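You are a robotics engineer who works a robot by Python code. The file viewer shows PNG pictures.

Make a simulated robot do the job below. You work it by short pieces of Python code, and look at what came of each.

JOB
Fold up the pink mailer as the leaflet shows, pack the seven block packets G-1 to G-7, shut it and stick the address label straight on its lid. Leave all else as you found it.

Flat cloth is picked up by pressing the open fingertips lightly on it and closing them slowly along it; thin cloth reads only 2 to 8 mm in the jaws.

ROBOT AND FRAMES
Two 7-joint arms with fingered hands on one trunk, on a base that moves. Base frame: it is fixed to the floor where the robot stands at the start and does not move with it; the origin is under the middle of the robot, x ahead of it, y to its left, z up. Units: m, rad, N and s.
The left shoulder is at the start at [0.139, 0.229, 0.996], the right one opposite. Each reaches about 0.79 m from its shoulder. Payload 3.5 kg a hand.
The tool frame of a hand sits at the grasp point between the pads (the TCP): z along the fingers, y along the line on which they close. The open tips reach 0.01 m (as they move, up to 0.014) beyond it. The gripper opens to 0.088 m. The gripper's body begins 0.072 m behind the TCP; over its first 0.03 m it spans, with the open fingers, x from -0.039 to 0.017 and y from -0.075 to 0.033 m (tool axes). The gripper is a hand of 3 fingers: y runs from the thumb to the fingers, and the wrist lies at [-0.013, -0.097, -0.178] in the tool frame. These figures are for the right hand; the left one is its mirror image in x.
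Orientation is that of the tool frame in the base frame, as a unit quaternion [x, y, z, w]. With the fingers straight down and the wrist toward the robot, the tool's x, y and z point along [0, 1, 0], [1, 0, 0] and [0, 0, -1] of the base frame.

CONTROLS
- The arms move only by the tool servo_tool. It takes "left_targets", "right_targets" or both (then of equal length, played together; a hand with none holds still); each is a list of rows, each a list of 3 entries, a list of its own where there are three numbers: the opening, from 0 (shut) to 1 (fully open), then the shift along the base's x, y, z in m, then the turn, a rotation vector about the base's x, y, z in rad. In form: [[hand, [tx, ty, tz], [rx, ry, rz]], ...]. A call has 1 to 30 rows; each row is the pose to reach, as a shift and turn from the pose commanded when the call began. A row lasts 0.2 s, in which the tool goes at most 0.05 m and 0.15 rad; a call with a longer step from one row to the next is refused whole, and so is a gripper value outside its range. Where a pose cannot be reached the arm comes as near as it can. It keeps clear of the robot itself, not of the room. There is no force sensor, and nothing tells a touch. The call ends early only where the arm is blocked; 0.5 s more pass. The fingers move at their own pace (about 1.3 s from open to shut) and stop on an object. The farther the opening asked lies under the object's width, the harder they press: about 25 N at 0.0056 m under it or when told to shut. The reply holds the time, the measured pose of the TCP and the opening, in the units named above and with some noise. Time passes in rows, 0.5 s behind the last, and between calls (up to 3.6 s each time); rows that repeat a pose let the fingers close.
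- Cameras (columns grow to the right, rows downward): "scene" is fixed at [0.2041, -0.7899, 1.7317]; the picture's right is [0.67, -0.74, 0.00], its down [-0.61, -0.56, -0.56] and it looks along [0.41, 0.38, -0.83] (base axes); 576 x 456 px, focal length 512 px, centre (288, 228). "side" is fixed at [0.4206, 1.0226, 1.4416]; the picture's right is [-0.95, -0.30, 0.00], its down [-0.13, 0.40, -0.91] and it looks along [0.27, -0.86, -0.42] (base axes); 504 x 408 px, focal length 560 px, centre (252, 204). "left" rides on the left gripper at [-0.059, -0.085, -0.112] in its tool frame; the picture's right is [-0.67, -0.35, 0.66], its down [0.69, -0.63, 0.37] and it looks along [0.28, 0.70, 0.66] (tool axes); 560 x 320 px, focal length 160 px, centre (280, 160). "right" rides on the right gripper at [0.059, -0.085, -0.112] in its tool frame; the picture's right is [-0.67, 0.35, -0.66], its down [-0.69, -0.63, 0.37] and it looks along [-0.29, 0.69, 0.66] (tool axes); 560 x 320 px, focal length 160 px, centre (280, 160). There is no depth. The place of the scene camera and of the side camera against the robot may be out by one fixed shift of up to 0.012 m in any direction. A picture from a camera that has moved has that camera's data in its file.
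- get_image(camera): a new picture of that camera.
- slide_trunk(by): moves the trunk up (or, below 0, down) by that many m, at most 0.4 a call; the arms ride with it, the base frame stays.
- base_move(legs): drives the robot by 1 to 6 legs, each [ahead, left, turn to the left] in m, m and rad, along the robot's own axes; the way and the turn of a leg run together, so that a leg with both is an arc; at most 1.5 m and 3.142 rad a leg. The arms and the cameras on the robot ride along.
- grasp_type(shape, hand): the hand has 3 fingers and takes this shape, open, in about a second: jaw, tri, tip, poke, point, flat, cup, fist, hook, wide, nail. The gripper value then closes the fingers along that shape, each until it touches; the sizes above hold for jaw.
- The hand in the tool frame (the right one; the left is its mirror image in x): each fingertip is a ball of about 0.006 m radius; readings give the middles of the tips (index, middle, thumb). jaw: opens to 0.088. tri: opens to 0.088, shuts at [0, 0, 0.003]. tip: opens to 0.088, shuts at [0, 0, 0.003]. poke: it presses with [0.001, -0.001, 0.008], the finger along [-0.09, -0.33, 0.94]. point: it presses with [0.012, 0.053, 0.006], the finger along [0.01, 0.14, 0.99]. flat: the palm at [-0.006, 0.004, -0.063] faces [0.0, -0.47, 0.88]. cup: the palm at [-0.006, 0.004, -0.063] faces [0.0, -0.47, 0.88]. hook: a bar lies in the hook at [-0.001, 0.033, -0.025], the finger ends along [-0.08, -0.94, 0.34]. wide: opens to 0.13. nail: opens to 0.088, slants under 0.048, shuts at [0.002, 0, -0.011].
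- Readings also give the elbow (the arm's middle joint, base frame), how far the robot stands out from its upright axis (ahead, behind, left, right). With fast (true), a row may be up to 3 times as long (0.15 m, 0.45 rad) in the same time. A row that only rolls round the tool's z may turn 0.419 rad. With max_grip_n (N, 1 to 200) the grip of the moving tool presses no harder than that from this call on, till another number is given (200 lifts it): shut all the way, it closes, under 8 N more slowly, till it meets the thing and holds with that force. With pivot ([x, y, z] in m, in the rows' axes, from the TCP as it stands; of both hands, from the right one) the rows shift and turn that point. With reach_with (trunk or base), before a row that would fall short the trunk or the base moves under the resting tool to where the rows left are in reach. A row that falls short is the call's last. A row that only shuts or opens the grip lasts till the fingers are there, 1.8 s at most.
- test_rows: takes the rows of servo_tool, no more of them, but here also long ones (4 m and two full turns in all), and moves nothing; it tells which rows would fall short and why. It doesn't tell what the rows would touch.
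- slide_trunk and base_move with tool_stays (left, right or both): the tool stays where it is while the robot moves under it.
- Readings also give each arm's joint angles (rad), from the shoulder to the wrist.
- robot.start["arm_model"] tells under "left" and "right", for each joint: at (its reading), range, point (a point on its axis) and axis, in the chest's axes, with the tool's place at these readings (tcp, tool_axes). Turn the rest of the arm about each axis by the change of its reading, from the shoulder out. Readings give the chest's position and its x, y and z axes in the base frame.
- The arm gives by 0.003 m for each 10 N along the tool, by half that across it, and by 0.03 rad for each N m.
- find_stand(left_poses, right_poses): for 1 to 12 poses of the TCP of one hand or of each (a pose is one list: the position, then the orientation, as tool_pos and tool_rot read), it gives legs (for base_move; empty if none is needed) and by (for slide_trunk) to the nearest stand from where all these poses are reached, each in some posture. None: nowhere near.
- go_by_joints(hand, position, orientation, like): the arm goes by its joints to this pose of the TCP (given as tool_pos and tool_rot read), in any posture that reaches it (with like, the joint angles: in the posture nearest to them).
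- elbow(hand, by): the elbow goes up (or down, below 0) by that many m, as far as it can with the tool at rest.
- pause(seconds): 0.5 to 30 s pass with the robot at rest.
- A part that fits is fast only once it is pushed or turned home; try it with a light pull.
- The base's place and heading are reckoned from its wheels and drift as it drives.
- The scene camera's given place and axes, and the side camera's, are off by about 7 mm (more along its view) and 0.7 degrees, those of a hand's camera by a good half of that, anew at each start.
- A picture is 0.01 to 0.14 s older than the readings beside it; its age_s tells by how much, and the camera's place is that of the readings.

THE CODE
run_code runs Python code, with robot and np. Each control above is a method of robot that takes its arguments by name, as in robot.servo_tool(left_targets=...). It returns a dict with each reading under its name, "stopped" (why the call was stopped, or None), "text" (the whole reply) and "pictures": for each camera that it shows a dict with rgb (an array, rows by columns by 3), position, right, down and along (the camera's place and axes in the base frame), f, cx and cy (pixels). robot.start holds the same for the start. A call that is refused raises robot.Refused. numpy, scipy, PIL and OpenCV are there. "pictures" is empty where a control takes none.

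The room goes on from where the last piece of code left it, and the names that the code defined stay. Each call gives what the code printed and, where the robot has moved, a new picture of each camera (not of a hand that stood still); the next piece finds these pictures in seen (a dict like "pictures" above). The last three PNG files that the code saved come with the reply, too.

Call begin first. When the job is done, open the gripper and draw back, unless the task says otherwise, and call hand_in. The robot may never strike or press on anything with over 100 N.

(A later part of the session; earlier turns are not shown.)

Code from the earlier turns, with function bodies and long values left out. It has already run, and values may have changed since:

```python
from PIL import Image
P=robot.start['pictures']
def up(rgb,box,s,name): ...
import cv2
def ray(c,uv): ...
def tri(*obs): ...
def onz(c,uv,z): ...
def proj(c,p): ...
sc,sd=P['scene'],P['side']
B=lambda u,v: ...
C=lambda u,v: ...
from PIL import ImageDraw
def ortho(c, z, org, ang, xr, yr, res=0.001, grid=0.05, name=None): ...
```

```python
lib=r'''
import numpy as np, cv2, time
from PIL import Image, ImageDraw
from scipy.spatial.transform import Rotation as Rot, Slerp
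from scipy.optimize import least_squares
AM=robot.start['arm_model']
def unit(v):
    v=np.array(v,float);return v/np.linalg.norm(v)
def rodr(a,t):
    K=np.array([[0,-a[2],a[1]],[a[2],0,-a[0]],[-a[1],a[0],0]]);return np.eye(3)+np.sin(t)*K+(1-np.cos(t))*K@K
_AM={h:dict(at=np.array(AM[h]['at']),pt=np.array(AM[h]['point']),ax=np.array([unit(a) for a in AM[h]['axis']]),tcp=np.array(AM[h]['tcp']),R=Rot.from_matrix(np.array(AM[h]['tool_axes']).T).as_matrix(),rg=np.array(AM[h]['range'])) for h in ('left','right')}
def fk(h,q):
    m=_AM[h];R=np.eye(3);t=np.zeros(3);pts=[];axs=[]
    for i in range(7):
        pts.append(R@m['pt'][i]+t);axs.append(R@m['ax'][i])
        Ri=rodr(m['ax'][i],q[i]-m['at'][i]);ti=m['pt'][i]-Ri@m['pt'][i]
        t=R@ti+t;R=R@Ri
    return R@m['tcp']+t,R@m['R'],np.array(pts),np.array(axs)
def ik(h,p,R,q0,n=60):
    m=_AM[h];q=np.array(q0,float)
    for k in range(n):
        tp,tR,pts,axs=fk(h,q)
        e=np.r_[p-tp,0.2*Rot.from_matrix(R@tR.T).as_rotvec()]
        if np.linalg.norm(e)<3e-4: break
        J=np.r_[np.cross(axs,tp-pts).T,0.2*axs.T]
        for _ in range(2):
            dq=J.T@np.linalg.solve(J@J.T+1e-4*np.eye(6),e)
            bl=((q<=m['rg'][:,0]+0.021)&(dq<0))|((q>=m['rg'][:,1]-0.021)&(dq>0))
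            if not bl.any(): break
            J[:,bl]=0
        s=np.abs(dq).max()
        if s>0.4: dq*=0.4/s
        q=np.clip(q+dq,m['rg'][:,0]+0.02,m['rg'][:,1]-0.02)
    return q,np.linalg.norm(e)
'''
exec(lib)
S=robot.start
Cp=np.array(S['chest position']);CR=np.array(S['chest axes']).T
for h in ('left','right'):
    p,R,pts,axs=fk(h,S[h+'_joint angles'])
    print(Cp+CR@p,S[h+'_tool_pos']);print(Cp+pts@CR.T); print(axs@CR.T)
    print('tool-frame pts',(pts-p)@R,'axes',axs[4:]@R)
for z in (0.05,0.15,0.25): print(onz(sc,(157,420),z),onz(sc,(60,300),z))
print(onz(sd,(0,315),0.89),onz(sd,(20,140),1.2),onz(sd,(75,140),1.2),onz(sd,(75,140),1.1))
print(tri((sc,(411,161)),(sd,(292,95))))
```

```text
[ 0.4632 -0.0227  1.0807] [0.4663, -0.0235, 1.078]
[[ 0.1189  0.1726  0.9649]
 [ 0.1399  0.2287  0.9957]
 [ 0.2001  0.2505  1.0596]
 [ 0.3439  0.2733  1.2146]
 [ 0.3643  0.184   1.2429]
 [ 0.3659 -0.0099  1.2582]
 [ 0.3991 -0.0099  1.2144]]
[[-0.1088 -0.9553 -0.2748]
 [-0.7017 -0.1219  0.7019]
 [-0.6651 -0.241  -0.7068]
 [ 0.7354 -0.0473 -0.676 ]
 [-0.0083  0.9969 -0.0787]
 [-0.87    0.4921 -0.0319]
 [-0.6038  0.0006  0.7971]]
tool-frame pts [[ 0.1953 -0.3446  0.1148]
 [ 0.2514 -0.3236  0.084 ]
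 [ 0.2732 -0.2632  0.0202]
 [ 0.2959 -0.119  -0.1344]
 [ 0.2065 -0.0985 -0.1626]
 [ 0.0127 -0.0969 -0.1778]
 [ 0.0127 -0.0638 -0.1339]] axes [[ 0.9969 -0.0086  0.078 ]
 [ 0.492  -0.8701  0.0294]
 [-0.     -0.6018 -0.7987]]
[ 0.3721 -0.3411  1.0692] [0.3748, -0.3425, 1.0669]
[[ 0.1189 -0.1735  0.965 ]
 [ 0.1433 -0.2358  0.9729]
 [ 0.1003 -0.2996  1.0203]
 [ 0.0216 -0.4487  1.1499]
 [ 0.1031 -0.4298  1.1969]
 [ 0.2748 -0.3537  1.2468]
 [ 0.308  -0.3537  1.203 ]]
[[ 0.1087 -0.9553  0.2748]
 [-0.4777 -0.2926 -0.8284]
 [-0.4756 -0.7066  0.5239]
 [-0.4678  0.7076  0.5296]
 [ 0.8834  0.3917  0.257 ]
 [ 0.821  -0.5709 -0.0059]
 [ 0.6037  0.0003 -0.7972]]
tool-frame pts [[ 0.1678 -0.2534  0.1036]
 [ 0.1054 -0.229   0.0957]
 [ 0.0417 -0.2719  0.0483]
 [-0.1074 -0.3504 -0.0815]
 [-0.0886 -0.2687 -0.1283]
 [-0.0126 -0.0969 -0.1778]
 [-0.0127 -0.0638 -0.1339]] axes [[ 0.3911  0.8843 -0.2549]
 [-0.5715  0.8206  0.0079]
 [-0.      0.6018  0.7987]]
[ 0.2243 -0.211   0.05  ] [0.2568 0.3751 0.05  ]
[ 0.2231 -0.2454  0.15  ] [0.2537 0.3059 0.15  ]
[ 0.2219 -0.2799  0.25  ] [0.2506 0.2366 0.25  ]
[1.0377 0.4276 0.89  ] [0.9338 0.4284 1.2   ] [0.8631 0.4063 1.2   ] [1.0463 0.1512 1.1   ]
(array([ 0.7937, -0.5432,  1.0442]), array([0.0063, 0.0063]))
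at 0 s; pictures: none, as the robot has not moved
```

```python
r=robot.base_move(legs=[[0.097,0.144,0],[0,0,-0.251]])
print(r['text'])
```

```text
time_s: 2.7
left_tool_pos: [0.5426, 0.0024, 1.0777]
left_tool_rot: [0.79, 0.614, 0.0, -0.001]
left_grip_width: 0.0876
left_shape: jaw
left_fingertips: [[-0.0048, 0.0491, 0.0019], [0.0094, 0.0504, 0.0026], [0.0002, -0.0498, 0.0011]]
left_joint angles: [2.716, 0.82, -1.396, 1.751, 2.407, -1.995, 2.175]
left_elbow: [0.4966, 0.3229, 1.215]
right_tool_pos: [0.3735, -0.2844, 1.0666]
right_tool_rot: [0.79, 0.613, 0.0, -0.002]
right_grip_width: 0.0875
right_shape: jaw
right_fingertips: [[0.0056, 0.0491, 0.002], [-0.0095, 0.0502, 0.0026], [0.0004, -0.0491, 0.0021]]
right_joint angles: [1.433, 2.567, -0.438, 2.166, 2.724, -1.468, 0.85]
right_elbow: [0.0057, -0.2992, 1.1516]
trunk travel left (down, up): [-0.075, 0.38]
robot x, y, heading: [0.0958, 0.1413, -0.25]
stands out: [0.531, 0.263, 0.323, 0.526]
chest position: [0.1772, 0.1185, 0.9778]
chest axes: [[0.8998, -0.2295, -0.371], [0.2478, 0.9688, 0.0017], [0.3591, -0.0935, 0.9286]]
at 3 s; pictures: scene, right, left, side
```

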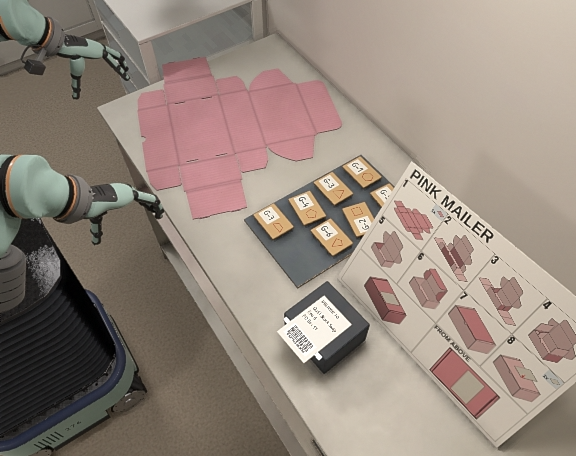

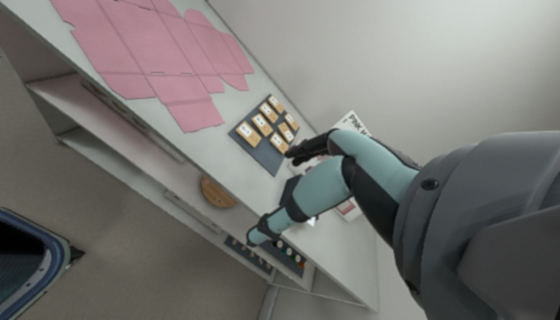

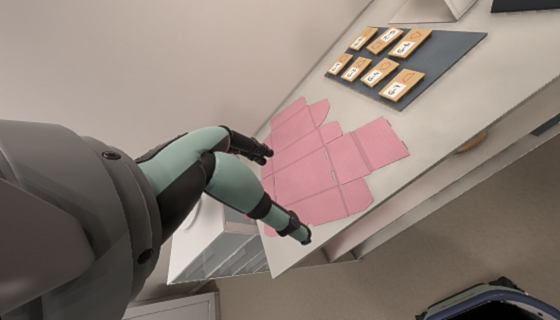

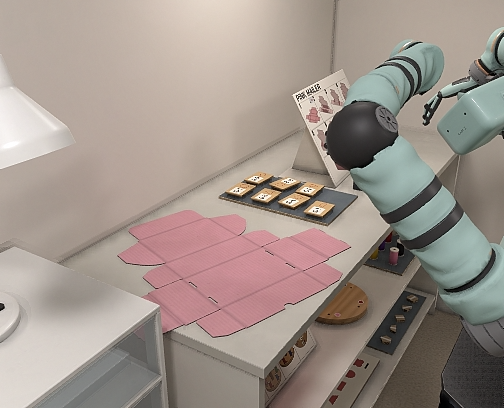

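```python
lib2=r'''
TY=np.radians(-14.4);TO=np.array([0.558,0.0286,0.776]);TR=Rot.from_euler('z',TY).as_matrix()
def w2t(p): return (np.array(p,float)-TO)@TR
def t2w(p): return np.array(p,float)@TR.T+TO
def Rx(d): return Rot.from_euler('x',d,degrees=True).as_matrix()
def Ry(d): return Rot.from_euler('y',d,degrees=True).as_matrix()
def Rz(d): return Rot.from_euler('z',d,degrees=True).as_matrix()
RD=np.array([[0,1,0],[1,0,0],[0,0,-1.]])
def O(yaw=0,pitch=0,roll=0):
    # pitch>0: fingers tip forward (toward tool y); roll>0: fingers tip to the left; then yaw about the vertical
    return Rz(yaw)@Rx(roll)@Ry(-pitch)@RD
def OZ(z,y):
    z=unit(z);y=np.array(y,float);y=unit(y-z*(y@z));return np.stack([np.cross(y,z),y,z],1)
HN={'L':'left','R':'right'}
LAST={}
CMD={}
def meas(h,r=None):
    r=r or LAST;n=HN[h]
    return w2t(r[n+'_tool_pos']),TR.T@Rot.from_quat(r[n+'_tool_rot']).as_matrix()
def tips(h,r=None):
    r=r or LAST;p,R=meas(h,r);return p+np.array(r[HN[h]+'_fingertips'])@R.T
def upd(r):
    LAST.update({k:v for k,v in r.items() if k!='pictures'});return r
def sync(hs='LR'):
    for h in hs:
        p,R=meas(h);CMD[h]=[p,R,CMD[h][2] if h in CMD else 1.0]
def status(hs='LR'):
    for h in hs:
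        p,R=meas(h);n=HN[h]
        print(h,'p',p.round(4),'err mm',((p-CMD[h][0])*1000).round(1),'deg',np.degrees(Rot.from_matrix(R@CMD[h][1].T).as_rotvec()).round(1),'w',LAST[n+'_grip_width'],'q',np.round(LAST[n+'_joint angles'],2),'elb',w2t(LAST[n+'_elbow']).round(2))
def _fill(h,wps):
    out=[];cur=list(CMD[h])
    for w in wps:
        w=list(w)+[None]*(3-len(w))
        cur=[cur[0] if w[0] is None else np.array(w[0],float),cur[1] if w[1] is None else np.array(w[1]),cur[2] if w[2] is None else w[2]]
        out.append(cur)
    return out
def plan(L=None,R=None,v=0.03,w=0.13):
    W={h:x for h,x in (('L',L),('R',R)) if x is not None}
    W={h:([x] if isinstance(x,tuple) else list(x)) for h,x in W.items()}
    n=max(len(x) for x in W.values())
    W={h:_fill(h,x+[(None,)]*(n-len(x))) for h,x in W.items()}
    cur={h:CMD[h] for h in W};rows={h:[] for h in W}
    for i in range(n):
        k=1
        for h in W:
            a,b=cur[h],W[h][i]
            k=max(k,int(np.ceil(np.linalg.norm(b[0]-a[0])/v-1e-6)),int(np.ceil(Rot.from_matrix(b[1]@a[1].T).magnitude()/w-1e-6)))
        for h in W:
            a,b=cur[h],W[h][i];rv=Rot.from_matrix(b[1]@a[1].T).as_rotvec()
            for j in range(1,k+1):
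                s=j/k;rows[h].append([a[0]+s*(b[0]-a[0]),Rot.from_rotvec(rv*s).as_matrix()@a[1],a[2]+s*(b[2]-a[2])])
            cur[h]=b
    return rows
def _rel(h,rs):
    p0,R0,_=CMD[h]
    return [[float(np.clip(g,0,1)),(TR@(p-p0)).tolist(),(TR@Rot.from_matrix(R@R0.T).as_rotvec()).tolist()] for p,R,g in rs]
class Stop(Exception): pass
def go(L=None,R=None,v=0.03,w=0.13,quiet=False,**kw):
    rows=plan(L,R,v,w);n=len(next(iter(rows.values())))
    i=0
    while i<n:
        k=min(30,n-i)
        for h in rows:
            for j in range(k):
                if Rot.from_matrix(rows[h][i+j][1]@CMD[h][1].T).magnitude()>2.6: k=min(k,j);break
        args={HN[h]+'_targets':_rel(h,rs[i:i+k]) for h,rs in rows.items()}
        r=upd(robot.servo_tool(**args,**kw))
        for h in rows: CMD[h]=list(rows[h][i+k-1])
        extra=[l for l in r['text'].split('\n') if l.split(':')[0] not in r]
        if extra and not quiet: print('NOTE',extra)
        if r['stopped']:
            print('STOPPED',r['stopped']);status(''.join(rows));sync(''.join(rows));raise Stop(r['stopped'])
        i+=k
    if not quiet: status(''.join(rows))
    return r
def test(L=None,R=None):
    W={h:_fill(h,[x] if isinstance(x,tuple) else x) for h,x in (('L',L),('R',R)) if x is not None}
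    r=robot.test_rows(**{HN[h]+'_targets':_rel(h,rs) for h,rs in W.items()});print(r['text']);return r
def goj(h,p,R,like=None):
    kw={} if like is None else {'like':[float(x) for x in like]}
    r=upd(robot.go_by_joints(hand=HN[h],position=t2w(p).tolist(),orientation=Rot.from_matrix(TR@R).as_quat().tolist(),**kw))
    CMD[h]=[np.array(p,float),R,CMD[h][2]]
    if r['stopped']: print('STOPPED',r['stopped']);status(h);sync(h);raise Stop(r['stopped'])
    status(h);return r
def shape(h,s):
    r=upd(robot.grasp_type(shape=s,hand=HN[h]));CMD[h][2]=1.0;print(h,s,r[HN[h]+'_fingertips'],r['stopped']);return r
CAL={k:np.zeros(6) for k in ('scene','side','left','right')}
def camT(name,c,cal=None):
    cal=CAL[name] if cal is None else cal
    M=TR.T@Rot.from_matrix(np.stack([c['right'],c['down'],c['along']],1)).as_matrix()
    p=w2t(c['position'])+M@cal[:3];M=M@Rot.from_rotvec(cal[3:]).as_matrix()
    return dict(position=p,right=M[:,0],down=M[:,1],along=M[:,2],f=c['f'],cx=c['cx'],cy=c['cy'],rgb=c['rgb'],name=name,raw=c)
def snap(name,n=1):
    cs=[robot.get_image(camera=name)['pictures'][name] for i in range(n)]
    c=dict(cs[-1])
    if n>1:
        c['rgb']=np.mean([x['rgb'] for x in cs],0).round().astype(np.uint8)
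        for k in ('position','right','down','along'): c[k]=np.mean([x[k] for x in cs],0)
    return camT(name,c)
'''
exec(lib2)
upd(r);sync();status()
VIEWS=[]
def views(names):
    upd(robot.pause(seconds=0.5))
    for n in names: VIEWS.append((n,snap(n,2)['raw'],dict(LAST)))
views(['scene','side'])
test(L=([0.12,0.17,0.12],O(-20,0)),R=([0.10,-0.12,0.12],O(20,0)))
```

```text
L p [-0.0084 -0.0292  0.3017] err mm [0. 0. 0.] deg [0. 0. 0.] w 0.0876 q [ 2.72  0.82 -1.4   1.75  2.41 -2.    2.17] elb [-0.13  0.27  0.44]
R p [-0.1009 -0.349   0.2906] err mm [0. 0. 0.] deg [0. 0. 0.] w 0.0875 q [ 1.43  2.57 -0.44  2.17  2.72 -1.47  0.85] elb [-0.45 -0.45  0.38]
every row is in reach
left fingertips at the last pose, as now bent (base frame): [[0.753, 0.134, 0.896], [0.762, 0.145, 0.895], [0.674, 0.194, 0.897]]
right fingertips at the last pose, as now bent (base frame): [[0.673, -0.1, 0.896], [0.676, -0.114, 0.895], [0.575, -0.115, 0.897]]
at 3 s; pictures: scene, side
```

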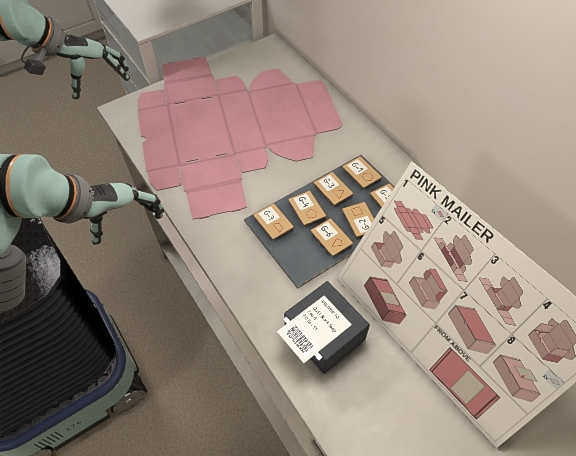

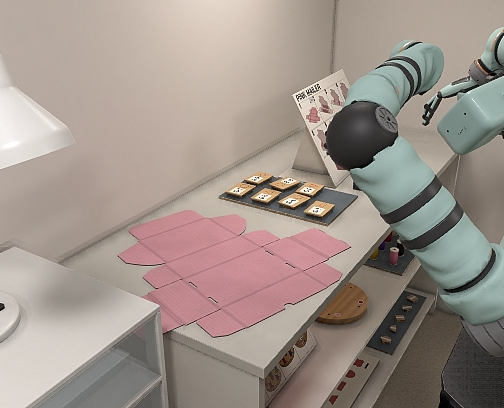

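```python
go(L=([0.10,0.17,0.12],O(-20,0)),R=([0.10,-0.12,0.12],O(20,0)),v=0.04)
views(['scene','side','left','right'])
print(LAST['chest position'],LAST['chest axes'],LAST['trunk travel left (down, up)'],LAST['robot x, y, heading'])
up(VIEWS[-4][1]['rgb'],(0,0,300,260),4,'a.png')
up(VIEWS[-3][1]['rgb'],(170,100,504,360),4,'b.png')
```

```text
L p [0.0987 0.1748 0.1193] err mm [-1.3  4.8 -0.7] deg [-0.1  0.2  0.3] w 0.0876 q [ 1.87  1.42 -1.16  2.06  1.78 -1.39  1.22] elb [-0.15  0.46  0.27]
R p [ 0.1011 -0.1163  0.1206] err mm [1.1 3.7 0.6] deg [ 0.1 -0.2  0.2] w 0.0875 q [ 1.54  0.98 -0.64  2.    1.77 -1.99  1.5 ] elb [-0.08 -0.4   0.17]
[0.1797, 0.1206, 0.9788] [[0.8992, -0.2299, -0.3724], [0.2476, 0.9689, -0.0003], [0.3609, -0.0919, 0.9281]] [-0.075, 0.38] [0.0958, 0.1414, -0.25]
at 7 s; pictures: scene, right, left, side, a.png, b.png
```

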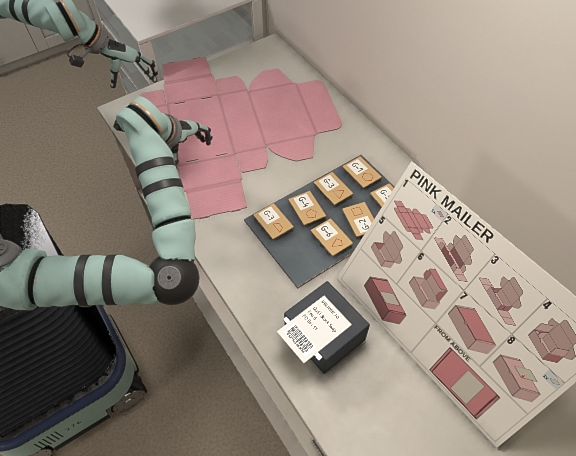

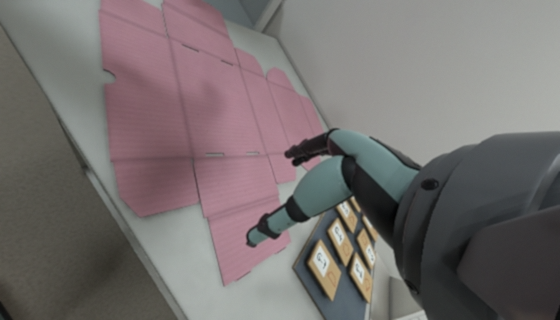

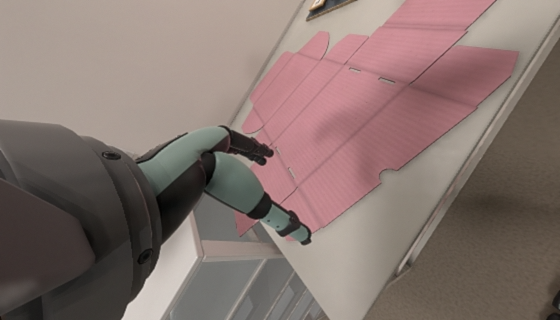

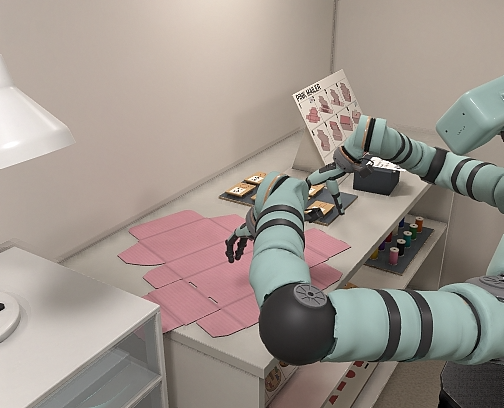

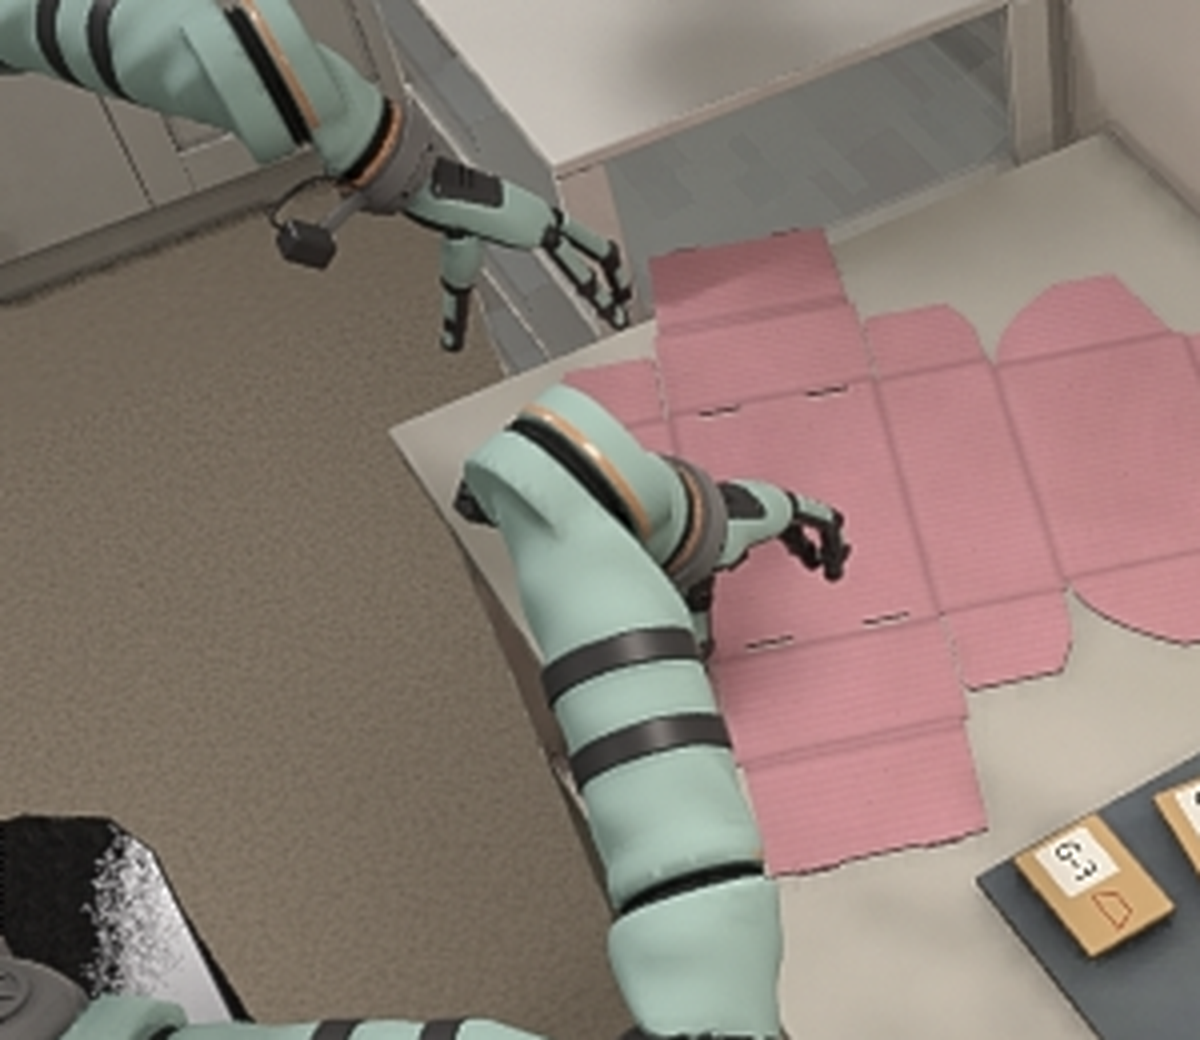

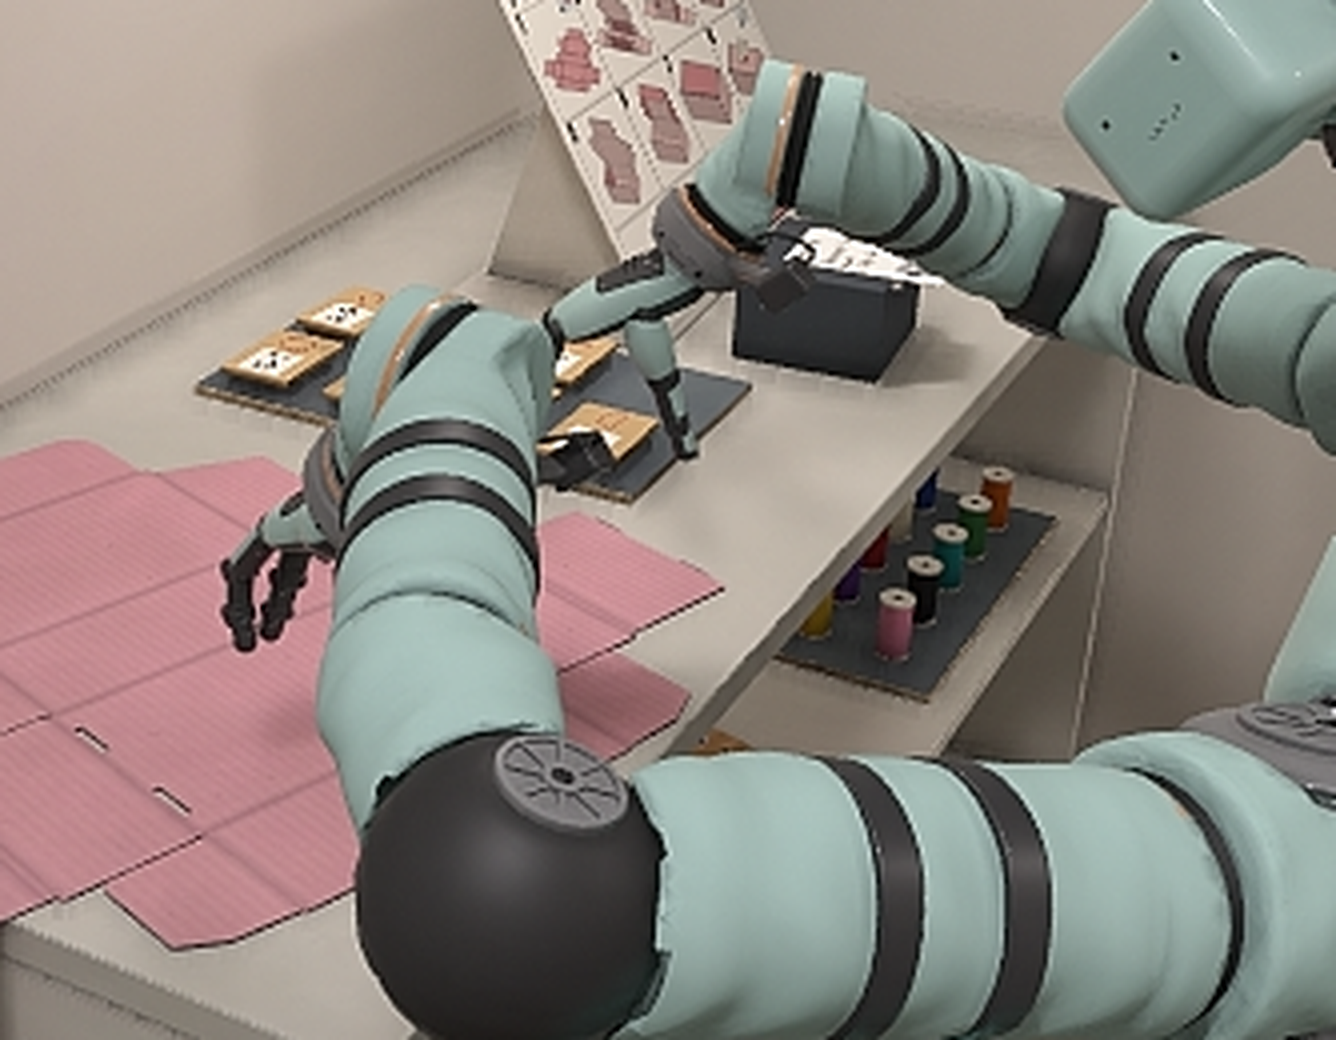

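```python
sync()
PL=[([0.12,0.17,0.06],O(0,0)),([0.16,0.15,0.05],O(-50,0)),([0.20,0.14,0.06],O(-10,-20,0)),([0.18,0.12,0.07],O(-30,0,-25)),([0.12,0.17,0.08],O(-20,20,0))]
PR=[([0.14,-0.10,0.06],O(0,0)),([0.18,-0.08,0.05],O(50,0)),([0.22,-0.08,0.06],O(10,-20,0)),([0.20,-0.06,0.07],O(30,0,25)),([0.14,-0.12,0.08],O(20,20,0))]
for a,b in zip(PL,PR):
    go(L=a,R=b,v=0.04)
    views(['scene','side','left','right'])
def mosaic(ims,nc,name,s=1):
    ims=[Image.fromarray(i) if isinstance(i,np.ndarray) else i for i in ims]
    w=max(i.width for i in ims);h=max(i.height for i in ims);nr=(len(ims)+nc-1)//nc
    M=Image.new('RGB',(w*nc,h*nr))
    for k,i in enumerate(ims): M.paste(i,((k%nc)*w,(k//nc)*h))
    if s!=1: M=M.resize((int(M.width*s),int(M.height*s)),Image.LANCZOS)
    M.save(name)
ims=[ortho(camT(n,c),0.002,(0,0),0,(0.0,0.58),(-0.28,0.35),0.0015,0.1) for n,c,_ in VIEWS if n in('left','right')]
mosaic(ims,4,'a.png')
```

```text
L p [0.1199 0.1674 0.0605] err mm [-0.1 -2.6  0.5] deg [ 0.4 -0.3 -0.5] w 0.0876 q [ 1.84  1.28 -1.29  2.05  1.54 -1.54  1.74] elb [-0.11  0.44  0.26]
R p [ 0.1392 -0.0996  0.0614] err mm [-0.8  0.4  1.4] deg [-0.1 -0.3 -0.3] w 0.0875 q [ 1.56  0.85 -0.84  1.89  1.55 -2.06  1.88] elb [-0.06 -0.37  0.15]
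L p [0.16   0.1475 0.0515] err mm [ 0.  -2.5  1.5] deg [-0.1 -0.5 -0.4] w 0.0876 q [ 1.66  1.2  -1.09  1.68  1.93 -1.15  0.29] elb [-0.11  0.43  0.21]
R p [ 0.1782 -0.0806  0.0515] err mm [-1.8 -0.6  1.5] deg [ 0.2  0.2 -0.1] w 0.0875 q [ 1.45  0.74 -0.6   1.55  1.68 -1.64  0.52] elb [-0.06 -0.35  0.12]
L p [0.2009 0.1378 0.061 ] err mm [ 0.9 -2.2  1. ] deg [-0.1 -0.2 -0.4] w 0.0876 q [ 1.97  0.92 -1.37  1.28  2.04 -1.61  1.11] elb [-0.05  0.34  0.26]
R p [ 0.2185 -0.0811  0.0621] err mm [-1.5 -1.1  2.1] deg [-0.2  0.2 -0.4] w 0.0875 q [ 1.8   0.58 -0.86  1.03  1.77 -1.99  1.23] elb [-0.03 -0.27  0.19]
L p [0.181  0.1168 0.0721] err mm [ 1.  -3.2  2.1] deg [ 0.1 -0.5  0. ] w 0.0876 q [ 1.65  1.13 -1.06  1.52  2.09 -1.09  0.6 ] elb [-0.09  0.41  0.21]
R p [ 0.199  -0.0612  0.0714] err mm [-1.  -1.2  1.4] deg [-0.  -0.1  0. ] w 0.0875 q [ 1.47  0.71 -0.53  1.38  1.76 -1.53  0.83] elb [-0.06 -0.34  0.12]
L p [0.1197 0.1665 0.0828] err mm [-0.3 -3.5  2.8] deg [ 0.1 -0.5 -0.1] w 0.0876 q [ 1.55  1.46 -1.07  2.24  1.07 -1.08  1.43] elb [-0.16  0.48  0.23]
R p [ 0.1384 -0.1226  0.0819] err mm [-1.6 -2.6  1.9] deg [-0.  -0.2 -0.4] w 0.0875 q [ 1.23  0.95 -0.54  2.13  1.13 -1.61  1.3 ] elb [-0.11 -0.42  0.1 ]
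at 18 s; pictures: scene, right, left, side, a.png
```

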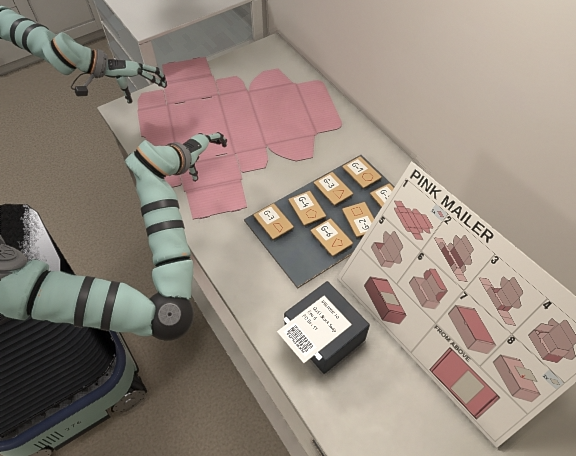

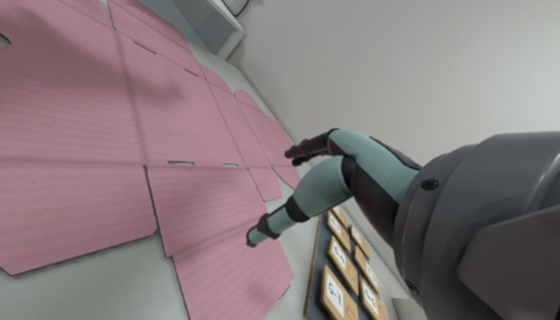

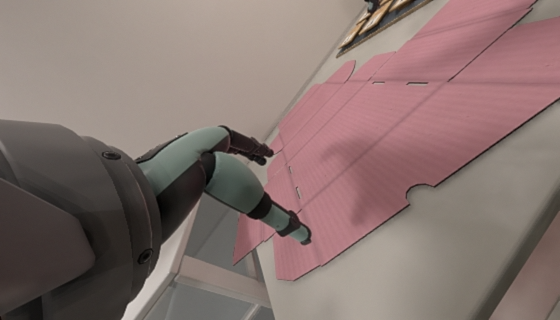

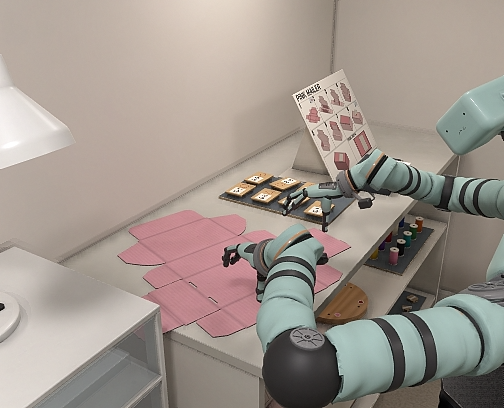

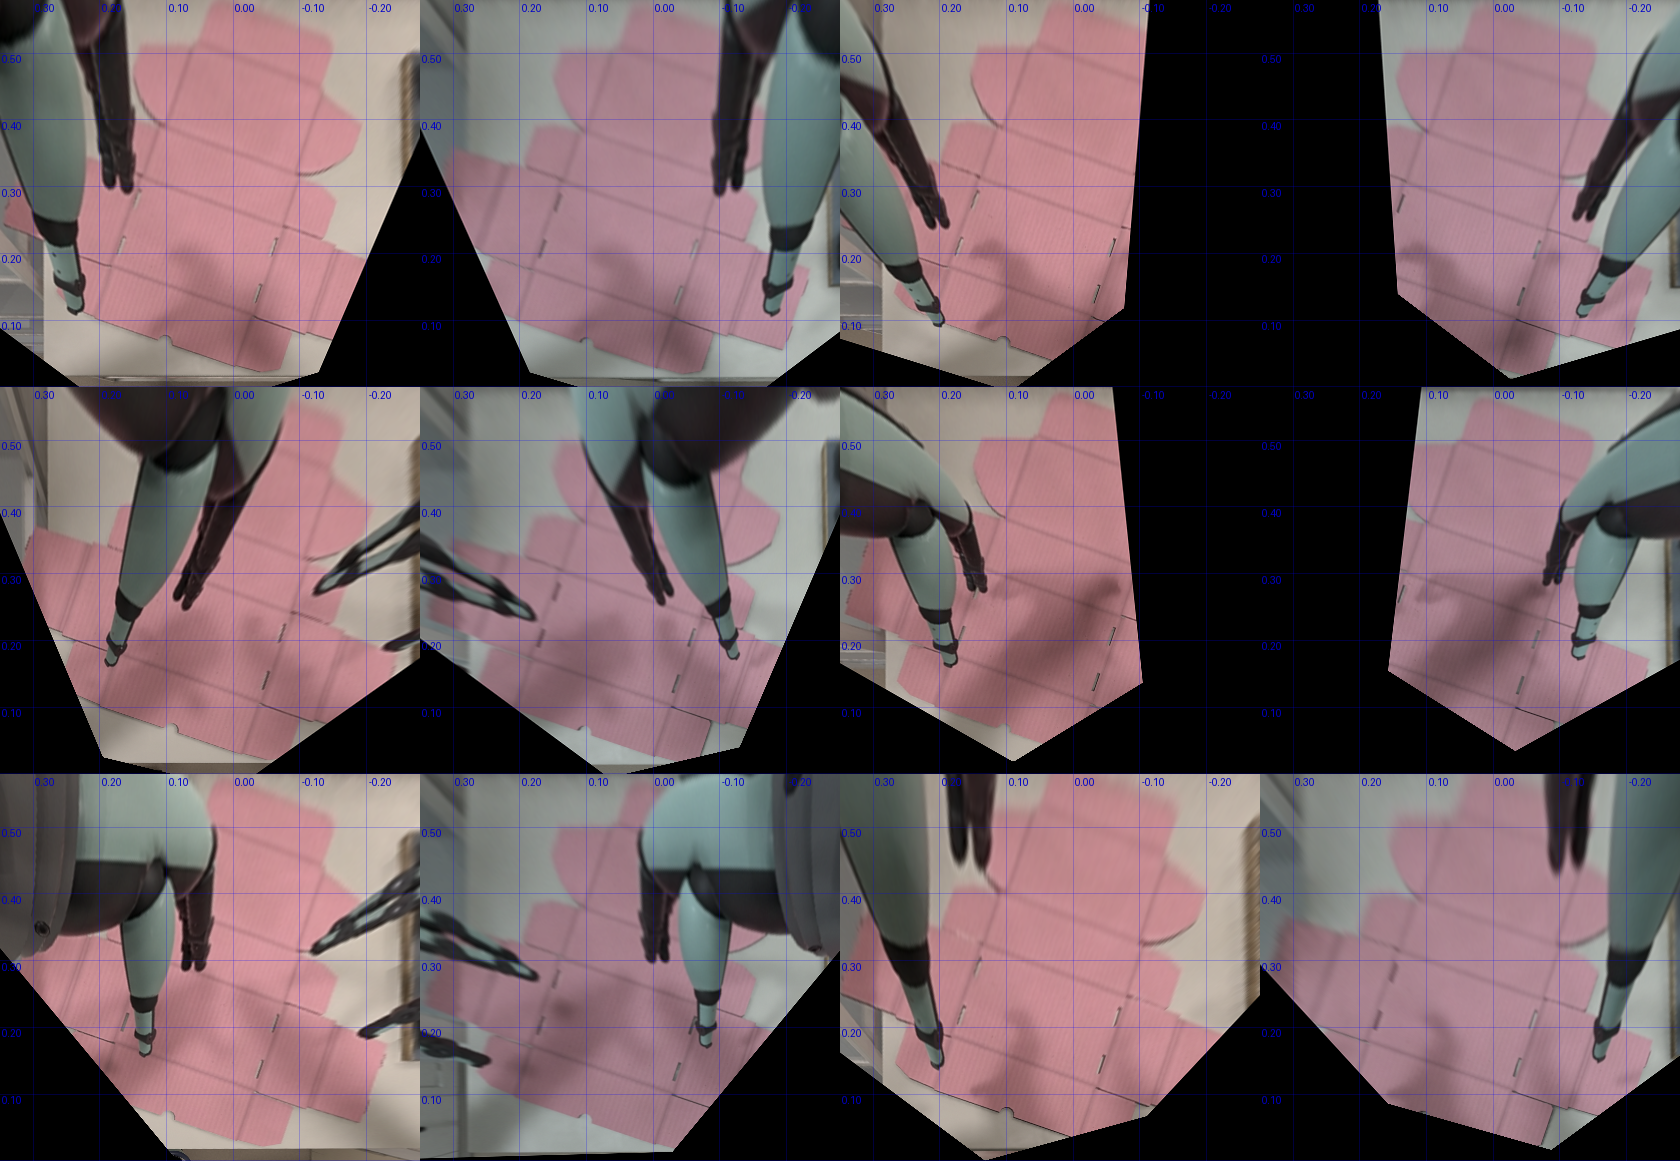

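```python
rs=[robot.pause(seconds=0.5) for i in range(10)]
for h in 'LR':
    ps=np.array([meas(h,r)[0] for r in rs]);es=np.array([np.degrees(Rot.from_matrix(meas(h,r)[1]@CMD[h][1].T).as_rotvec()) for r in rs])
    print(h,(ps.mean(0)-CMD[h][0])*1000,ps.std(0)*1000,es.mean(0),es.std(0))
B0=w2t([0.7566,0.0228,0.778]);A0=-32.6+14.4
fb=[(0.037,0.11),(-0.037,0.11),(0.037,-0.104),(-0.037,-0.104),(-0.143,0.003),(-0.135,0.17),(-0.135,-0.168),(-0.07,0.18),(-0.07,-0.18),(0.07,0.185),(0.07,-0.185),(0.152,0.11),(0.152,-0.106),(0.255,0.175),(0.255,-0.17),(0.285,0.102),(0.285,-0.097),(0.355,0.095),(0.355,-0.09),(-0.06,-0.275),(0.06,-0.275),(0.135,0.172),(0.135,-0.168),(-0.069,-0.11),(-0.069,0.115),(0.07,-0.11),(0.07,0.115)]
F=np.array([B0+Rz(A0)@[x,y,0] for x,y in fb])
def patch(c,p,hw,res=0.001):
    g=np.arange(-hw,hw+1e-9,res);X,Y=np.meshgrid(g,g,indexing='ij')
    W=np.stack([p[0]+X,p[1]+Y,np.full_like(X,p[2])],-1);uv=proj(c,W).astype(np.float32)-0.5
    H_,W_=c['rgb'].shape[:2]
    if ((W-c['position'])@c['along']).min()<0.02 or uv.min()<1 or uv[...,0].max()>W_-2 or uv[...,1].max()>H_-2: return None
    im=cv2.remap(c['rgb'].astype(np.float32),uv[...,0],uv[...,1],cv2.INTER_CUBIC)
    g=np.log(np.clip(im[...,1],5,255));g=cv2.GaussianBlur(g,(0,0),1.5)-cv2.GaussianBlur(g,(0,0),8)
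    ch=cv2.GaussianBlur((im[...,0]-im[...,1])/(im[...,0]+im[...,1]+1),(0,0),1.5)
    return np.stack([g,2*ch],-1).astype(np.float32)
ref=camT('scene',P['scene'])
ALL=[('scene',P['scene']),('side',P['side'])]+[(n,c) for n,c,_ in VIEWS if n in('left','right')]
obs=[]
for j,f in enumerate(F):
    t=patch(ref,f,0.022)
    for i,(n,c) in enumerate(ALL):
        cc=camT(n,c);s=patch(cc,f,0.036)
        if s is None: continue
        m=cv2.matchTemplate(s,t,cv2.TM_CCOEFF_NORMED);k=np.unravel_index(m.argmax(),m.shape)
        if m.max()<0.7 or min(k)==0 or max(k)==m.shape[0]-1: continue
        sub=lambda a,b,c:0.5*(a-c)/(a-2*b+c)
        d=np.array([k[0]+sub(*m[k[0]-1:k[0]+2,k[1]]),k[1]+sub(*m[k[0],k[1]-1:k[1]+2])])*0.001-0.014
        obs.append((i,j,proj(cc,f+[d[0],d[1],0])))
print(len(obs),np.bincount([o[0] for o in obs]))
names=['scene','side','left','right']
def resid(x,full=False):
    cal=dict(zip(names,x[:24].reshape(4,6)));z=x[24];FF=x[25:25+2*len(F)].reshape(-1,2);dv=x[25+2*len(F):].reshape(-1,6)
    cs=[camT(n,c,cal[n]+(dv[i] if n in('left','right') else 0)) for i,(n,c) in enumerate(ALL)]
    e=np.array([proj(cs[i],[*FF[j],z])-uv for i,j,uv in obs])
    pr=np.r_[x[:12].reshape(2,6)/([0.01]*3+[0.012]*3),x[12:24].reshape(2,6)/([0.003]*3+[0.006]*3)].ravel()
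    if full: return e
    return np.r_[e.ravel()/0.5,pr,(dv/([0.0005]*3+[0.002]*3)).ravel(),((FF-F[:,:2])/0.03).ravel()]
x0=np.r_[np.zeros(24),0.002,F[:,:2].ravel(),np.zeros(6*len(ALL))]
so=least_squares(resid,x0,loss='soft_l1',x_scale=0.001)
print(so.x[:24].reshape(4,6),so.x[24]);e=resid(so.x,True);print(np.median(np.abs(e)),np.abs(e).max())
print((so.x[25:25+2*len(F)].reshape(-1,2)-F[:,:2]).mean(0))
cov=np.linalg.inv(so.jac.T@so.jac);print(np.sqrt(np.diag(cov))[:27])
```

```text
L [-0.2325 -3.5869  2.51  ] [0.0291 0.0075 0.03  ] [ 0.1974 -0.2881  0.0268] [0. 0. 0.]
R [-1.4237 -2.372   1.71  ] [0.0365 0.0216 0.03  ] [-0.1198  0.0608 -0.4298] [0.0158 0.03   0.0044]
112 [27 15  5 16  1  7  2 12  4  3  6 13  0  1]
[[-0.0037 -0.0085  0.0011 -0.002  -0.0004  0.0105]
 [-0.004  -0.0063  0.0059 -0.0011 -0.0051 -0.0016]
 [ 0.0042  0.0008 -0.008   0.0031  0.0055 -0.0047]
 [-0.0008  0.0018 -0.0074 -0.0007  0.0015  0.0011]] 0.006280168335545502
0.13532588115604938 3.7290796365384438
[0.0016 0.0054]
[0.0055 0.0055 0.0065 0.004  0.004  0.0031 0.0053 0.0044 0.0063 0.0031 0.004  0.0026 0.0023 0.0014 0.0017 0.0034 0.0045 0.0038 0.0014 0.0015 0.0014 0.0029
 0.0027 0.0026 0.0016 0.0015 0.0015]
at 23 s; pictures: scene, side
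```

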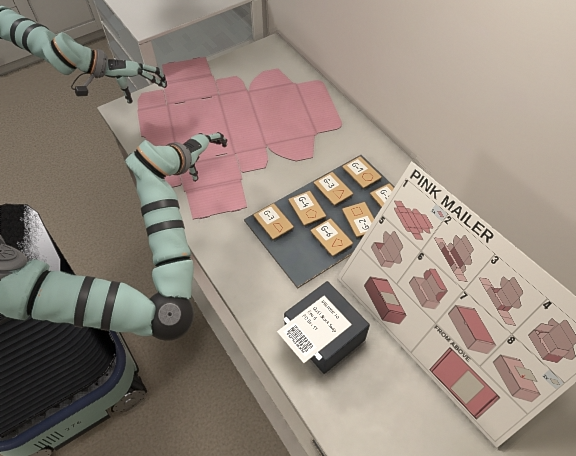

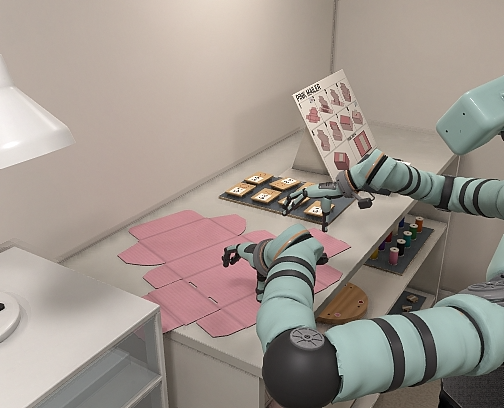

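```python
for k,n in enumerate(names): CAL[n]=so.x[6*k:6*k+6].copy()
def crop(c,p,hw=20,s=8,pts=(),rad=0.006,lines=()):
    uv=proj(c,p);x0,y0=int(round(uv[0]-hw)),int(round(uv[1]-hw))
    im=Image.fromarray(c['rgb']).crop((x0,y0,x0+2*hw,y0+2*hw)).resize((int(2*hw*s),int(2*hw*s)),Image.BICUBIC);d=ImageDraw.Draw(im,'RGBA')
    for q in pts:
        u=(proj(c,q)-[x0,y0])*s;r=rad*c['f']/((q-c['position'])@c['along'])*s
        d.ellipse([u[0]-r,u[1]-r,u[0]+r,u[1]+r],outline=(255,255,0,255))
    for l in lines:
        u=(proj(c,np.array(l))-[x0,y0])*s;d.line([tuple(a) for a in u],fill=(0,255,255,170))
    return im
ims=[]
for n,c,r in VIEWS[-12:]:
    cc=camT(n,c)
    if n in('scene','side'):
        for h in 'LR':
            t=tips(h,r)
            ims.append(crop(cc,t[0],14,10,t));ims.append(crop(cc,t[2],14,10,t))
for n,c,r in VIEWS[-2:]:
    cc=camT(n,c);t=tips(n[0].upper(),r);ims.append(crop(cc,t[0],20,7,t));ims.append(crop(cc,t[2],20,7,t))
mosaic(ims,6,'a.png')
```

```text
at 23 s; pictures: a.png
```

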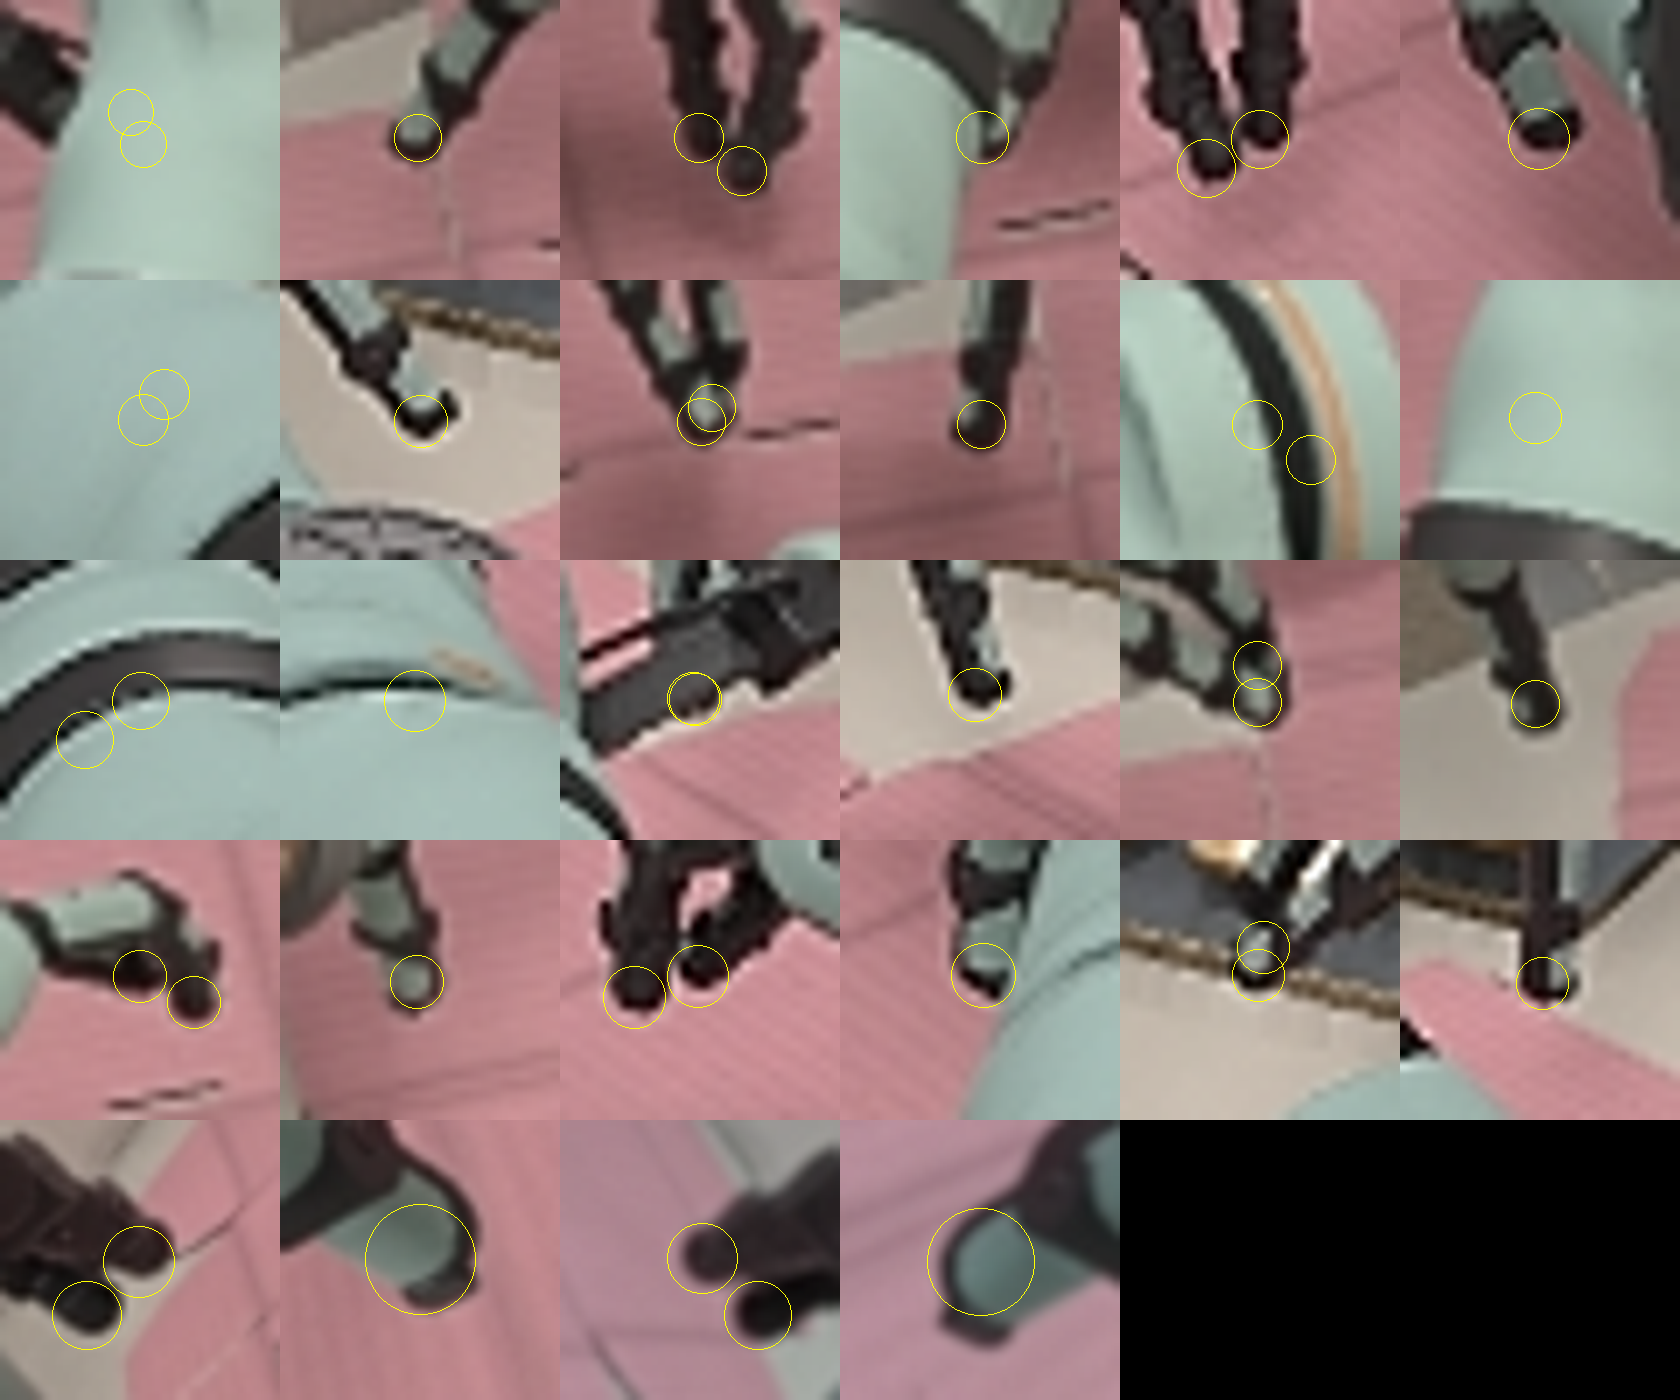

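```python
ZB=so.x[24]
FF=so.x[25:25+2*len(F)].reshape(-1,2)
ctr=FF[:4].mean(0);print(ctr,FF[:4])
u=(FF[0]+FF[1]-FF[2]-FF[3]);print(np.degrees(np.arctan2(-u[0],u[1])),np.linalg.norm(u)/2)
hv=[camT(n,c) for n,c,_ in VIEWS if n in('left','right')]
ang=np.arctan2(-u[0],u[1])
ims=[ortho(hv[i],ZB,ctr,ang,(-0.16,0.16),(-0.30,0.30),0.0004,0.02) for i in (5,)]
ims[0].save('a.png')
ortho(hv[4],ZB,ctr,ang,(-0.16,0.16),(-0.30,0.30),0.0004,0.02,'b.png')
ortho(camT('scene',P['scene']),ZB-0.002,(0,0),0,(-0.1,0.62),(-0.75,0.4),0.0008,0.05,'c.png');
```

```text
[0.1978 0.0523] [[ 0.2679  0.1414]
 [ 0.1971  0.1657]
 [ 0.198  -0.0611]
 [ 0.1281 -0.0368]]
-18.92310548432268 0.21409768081413216
at 23 s; pictures: a.png, b.png, c.png
```

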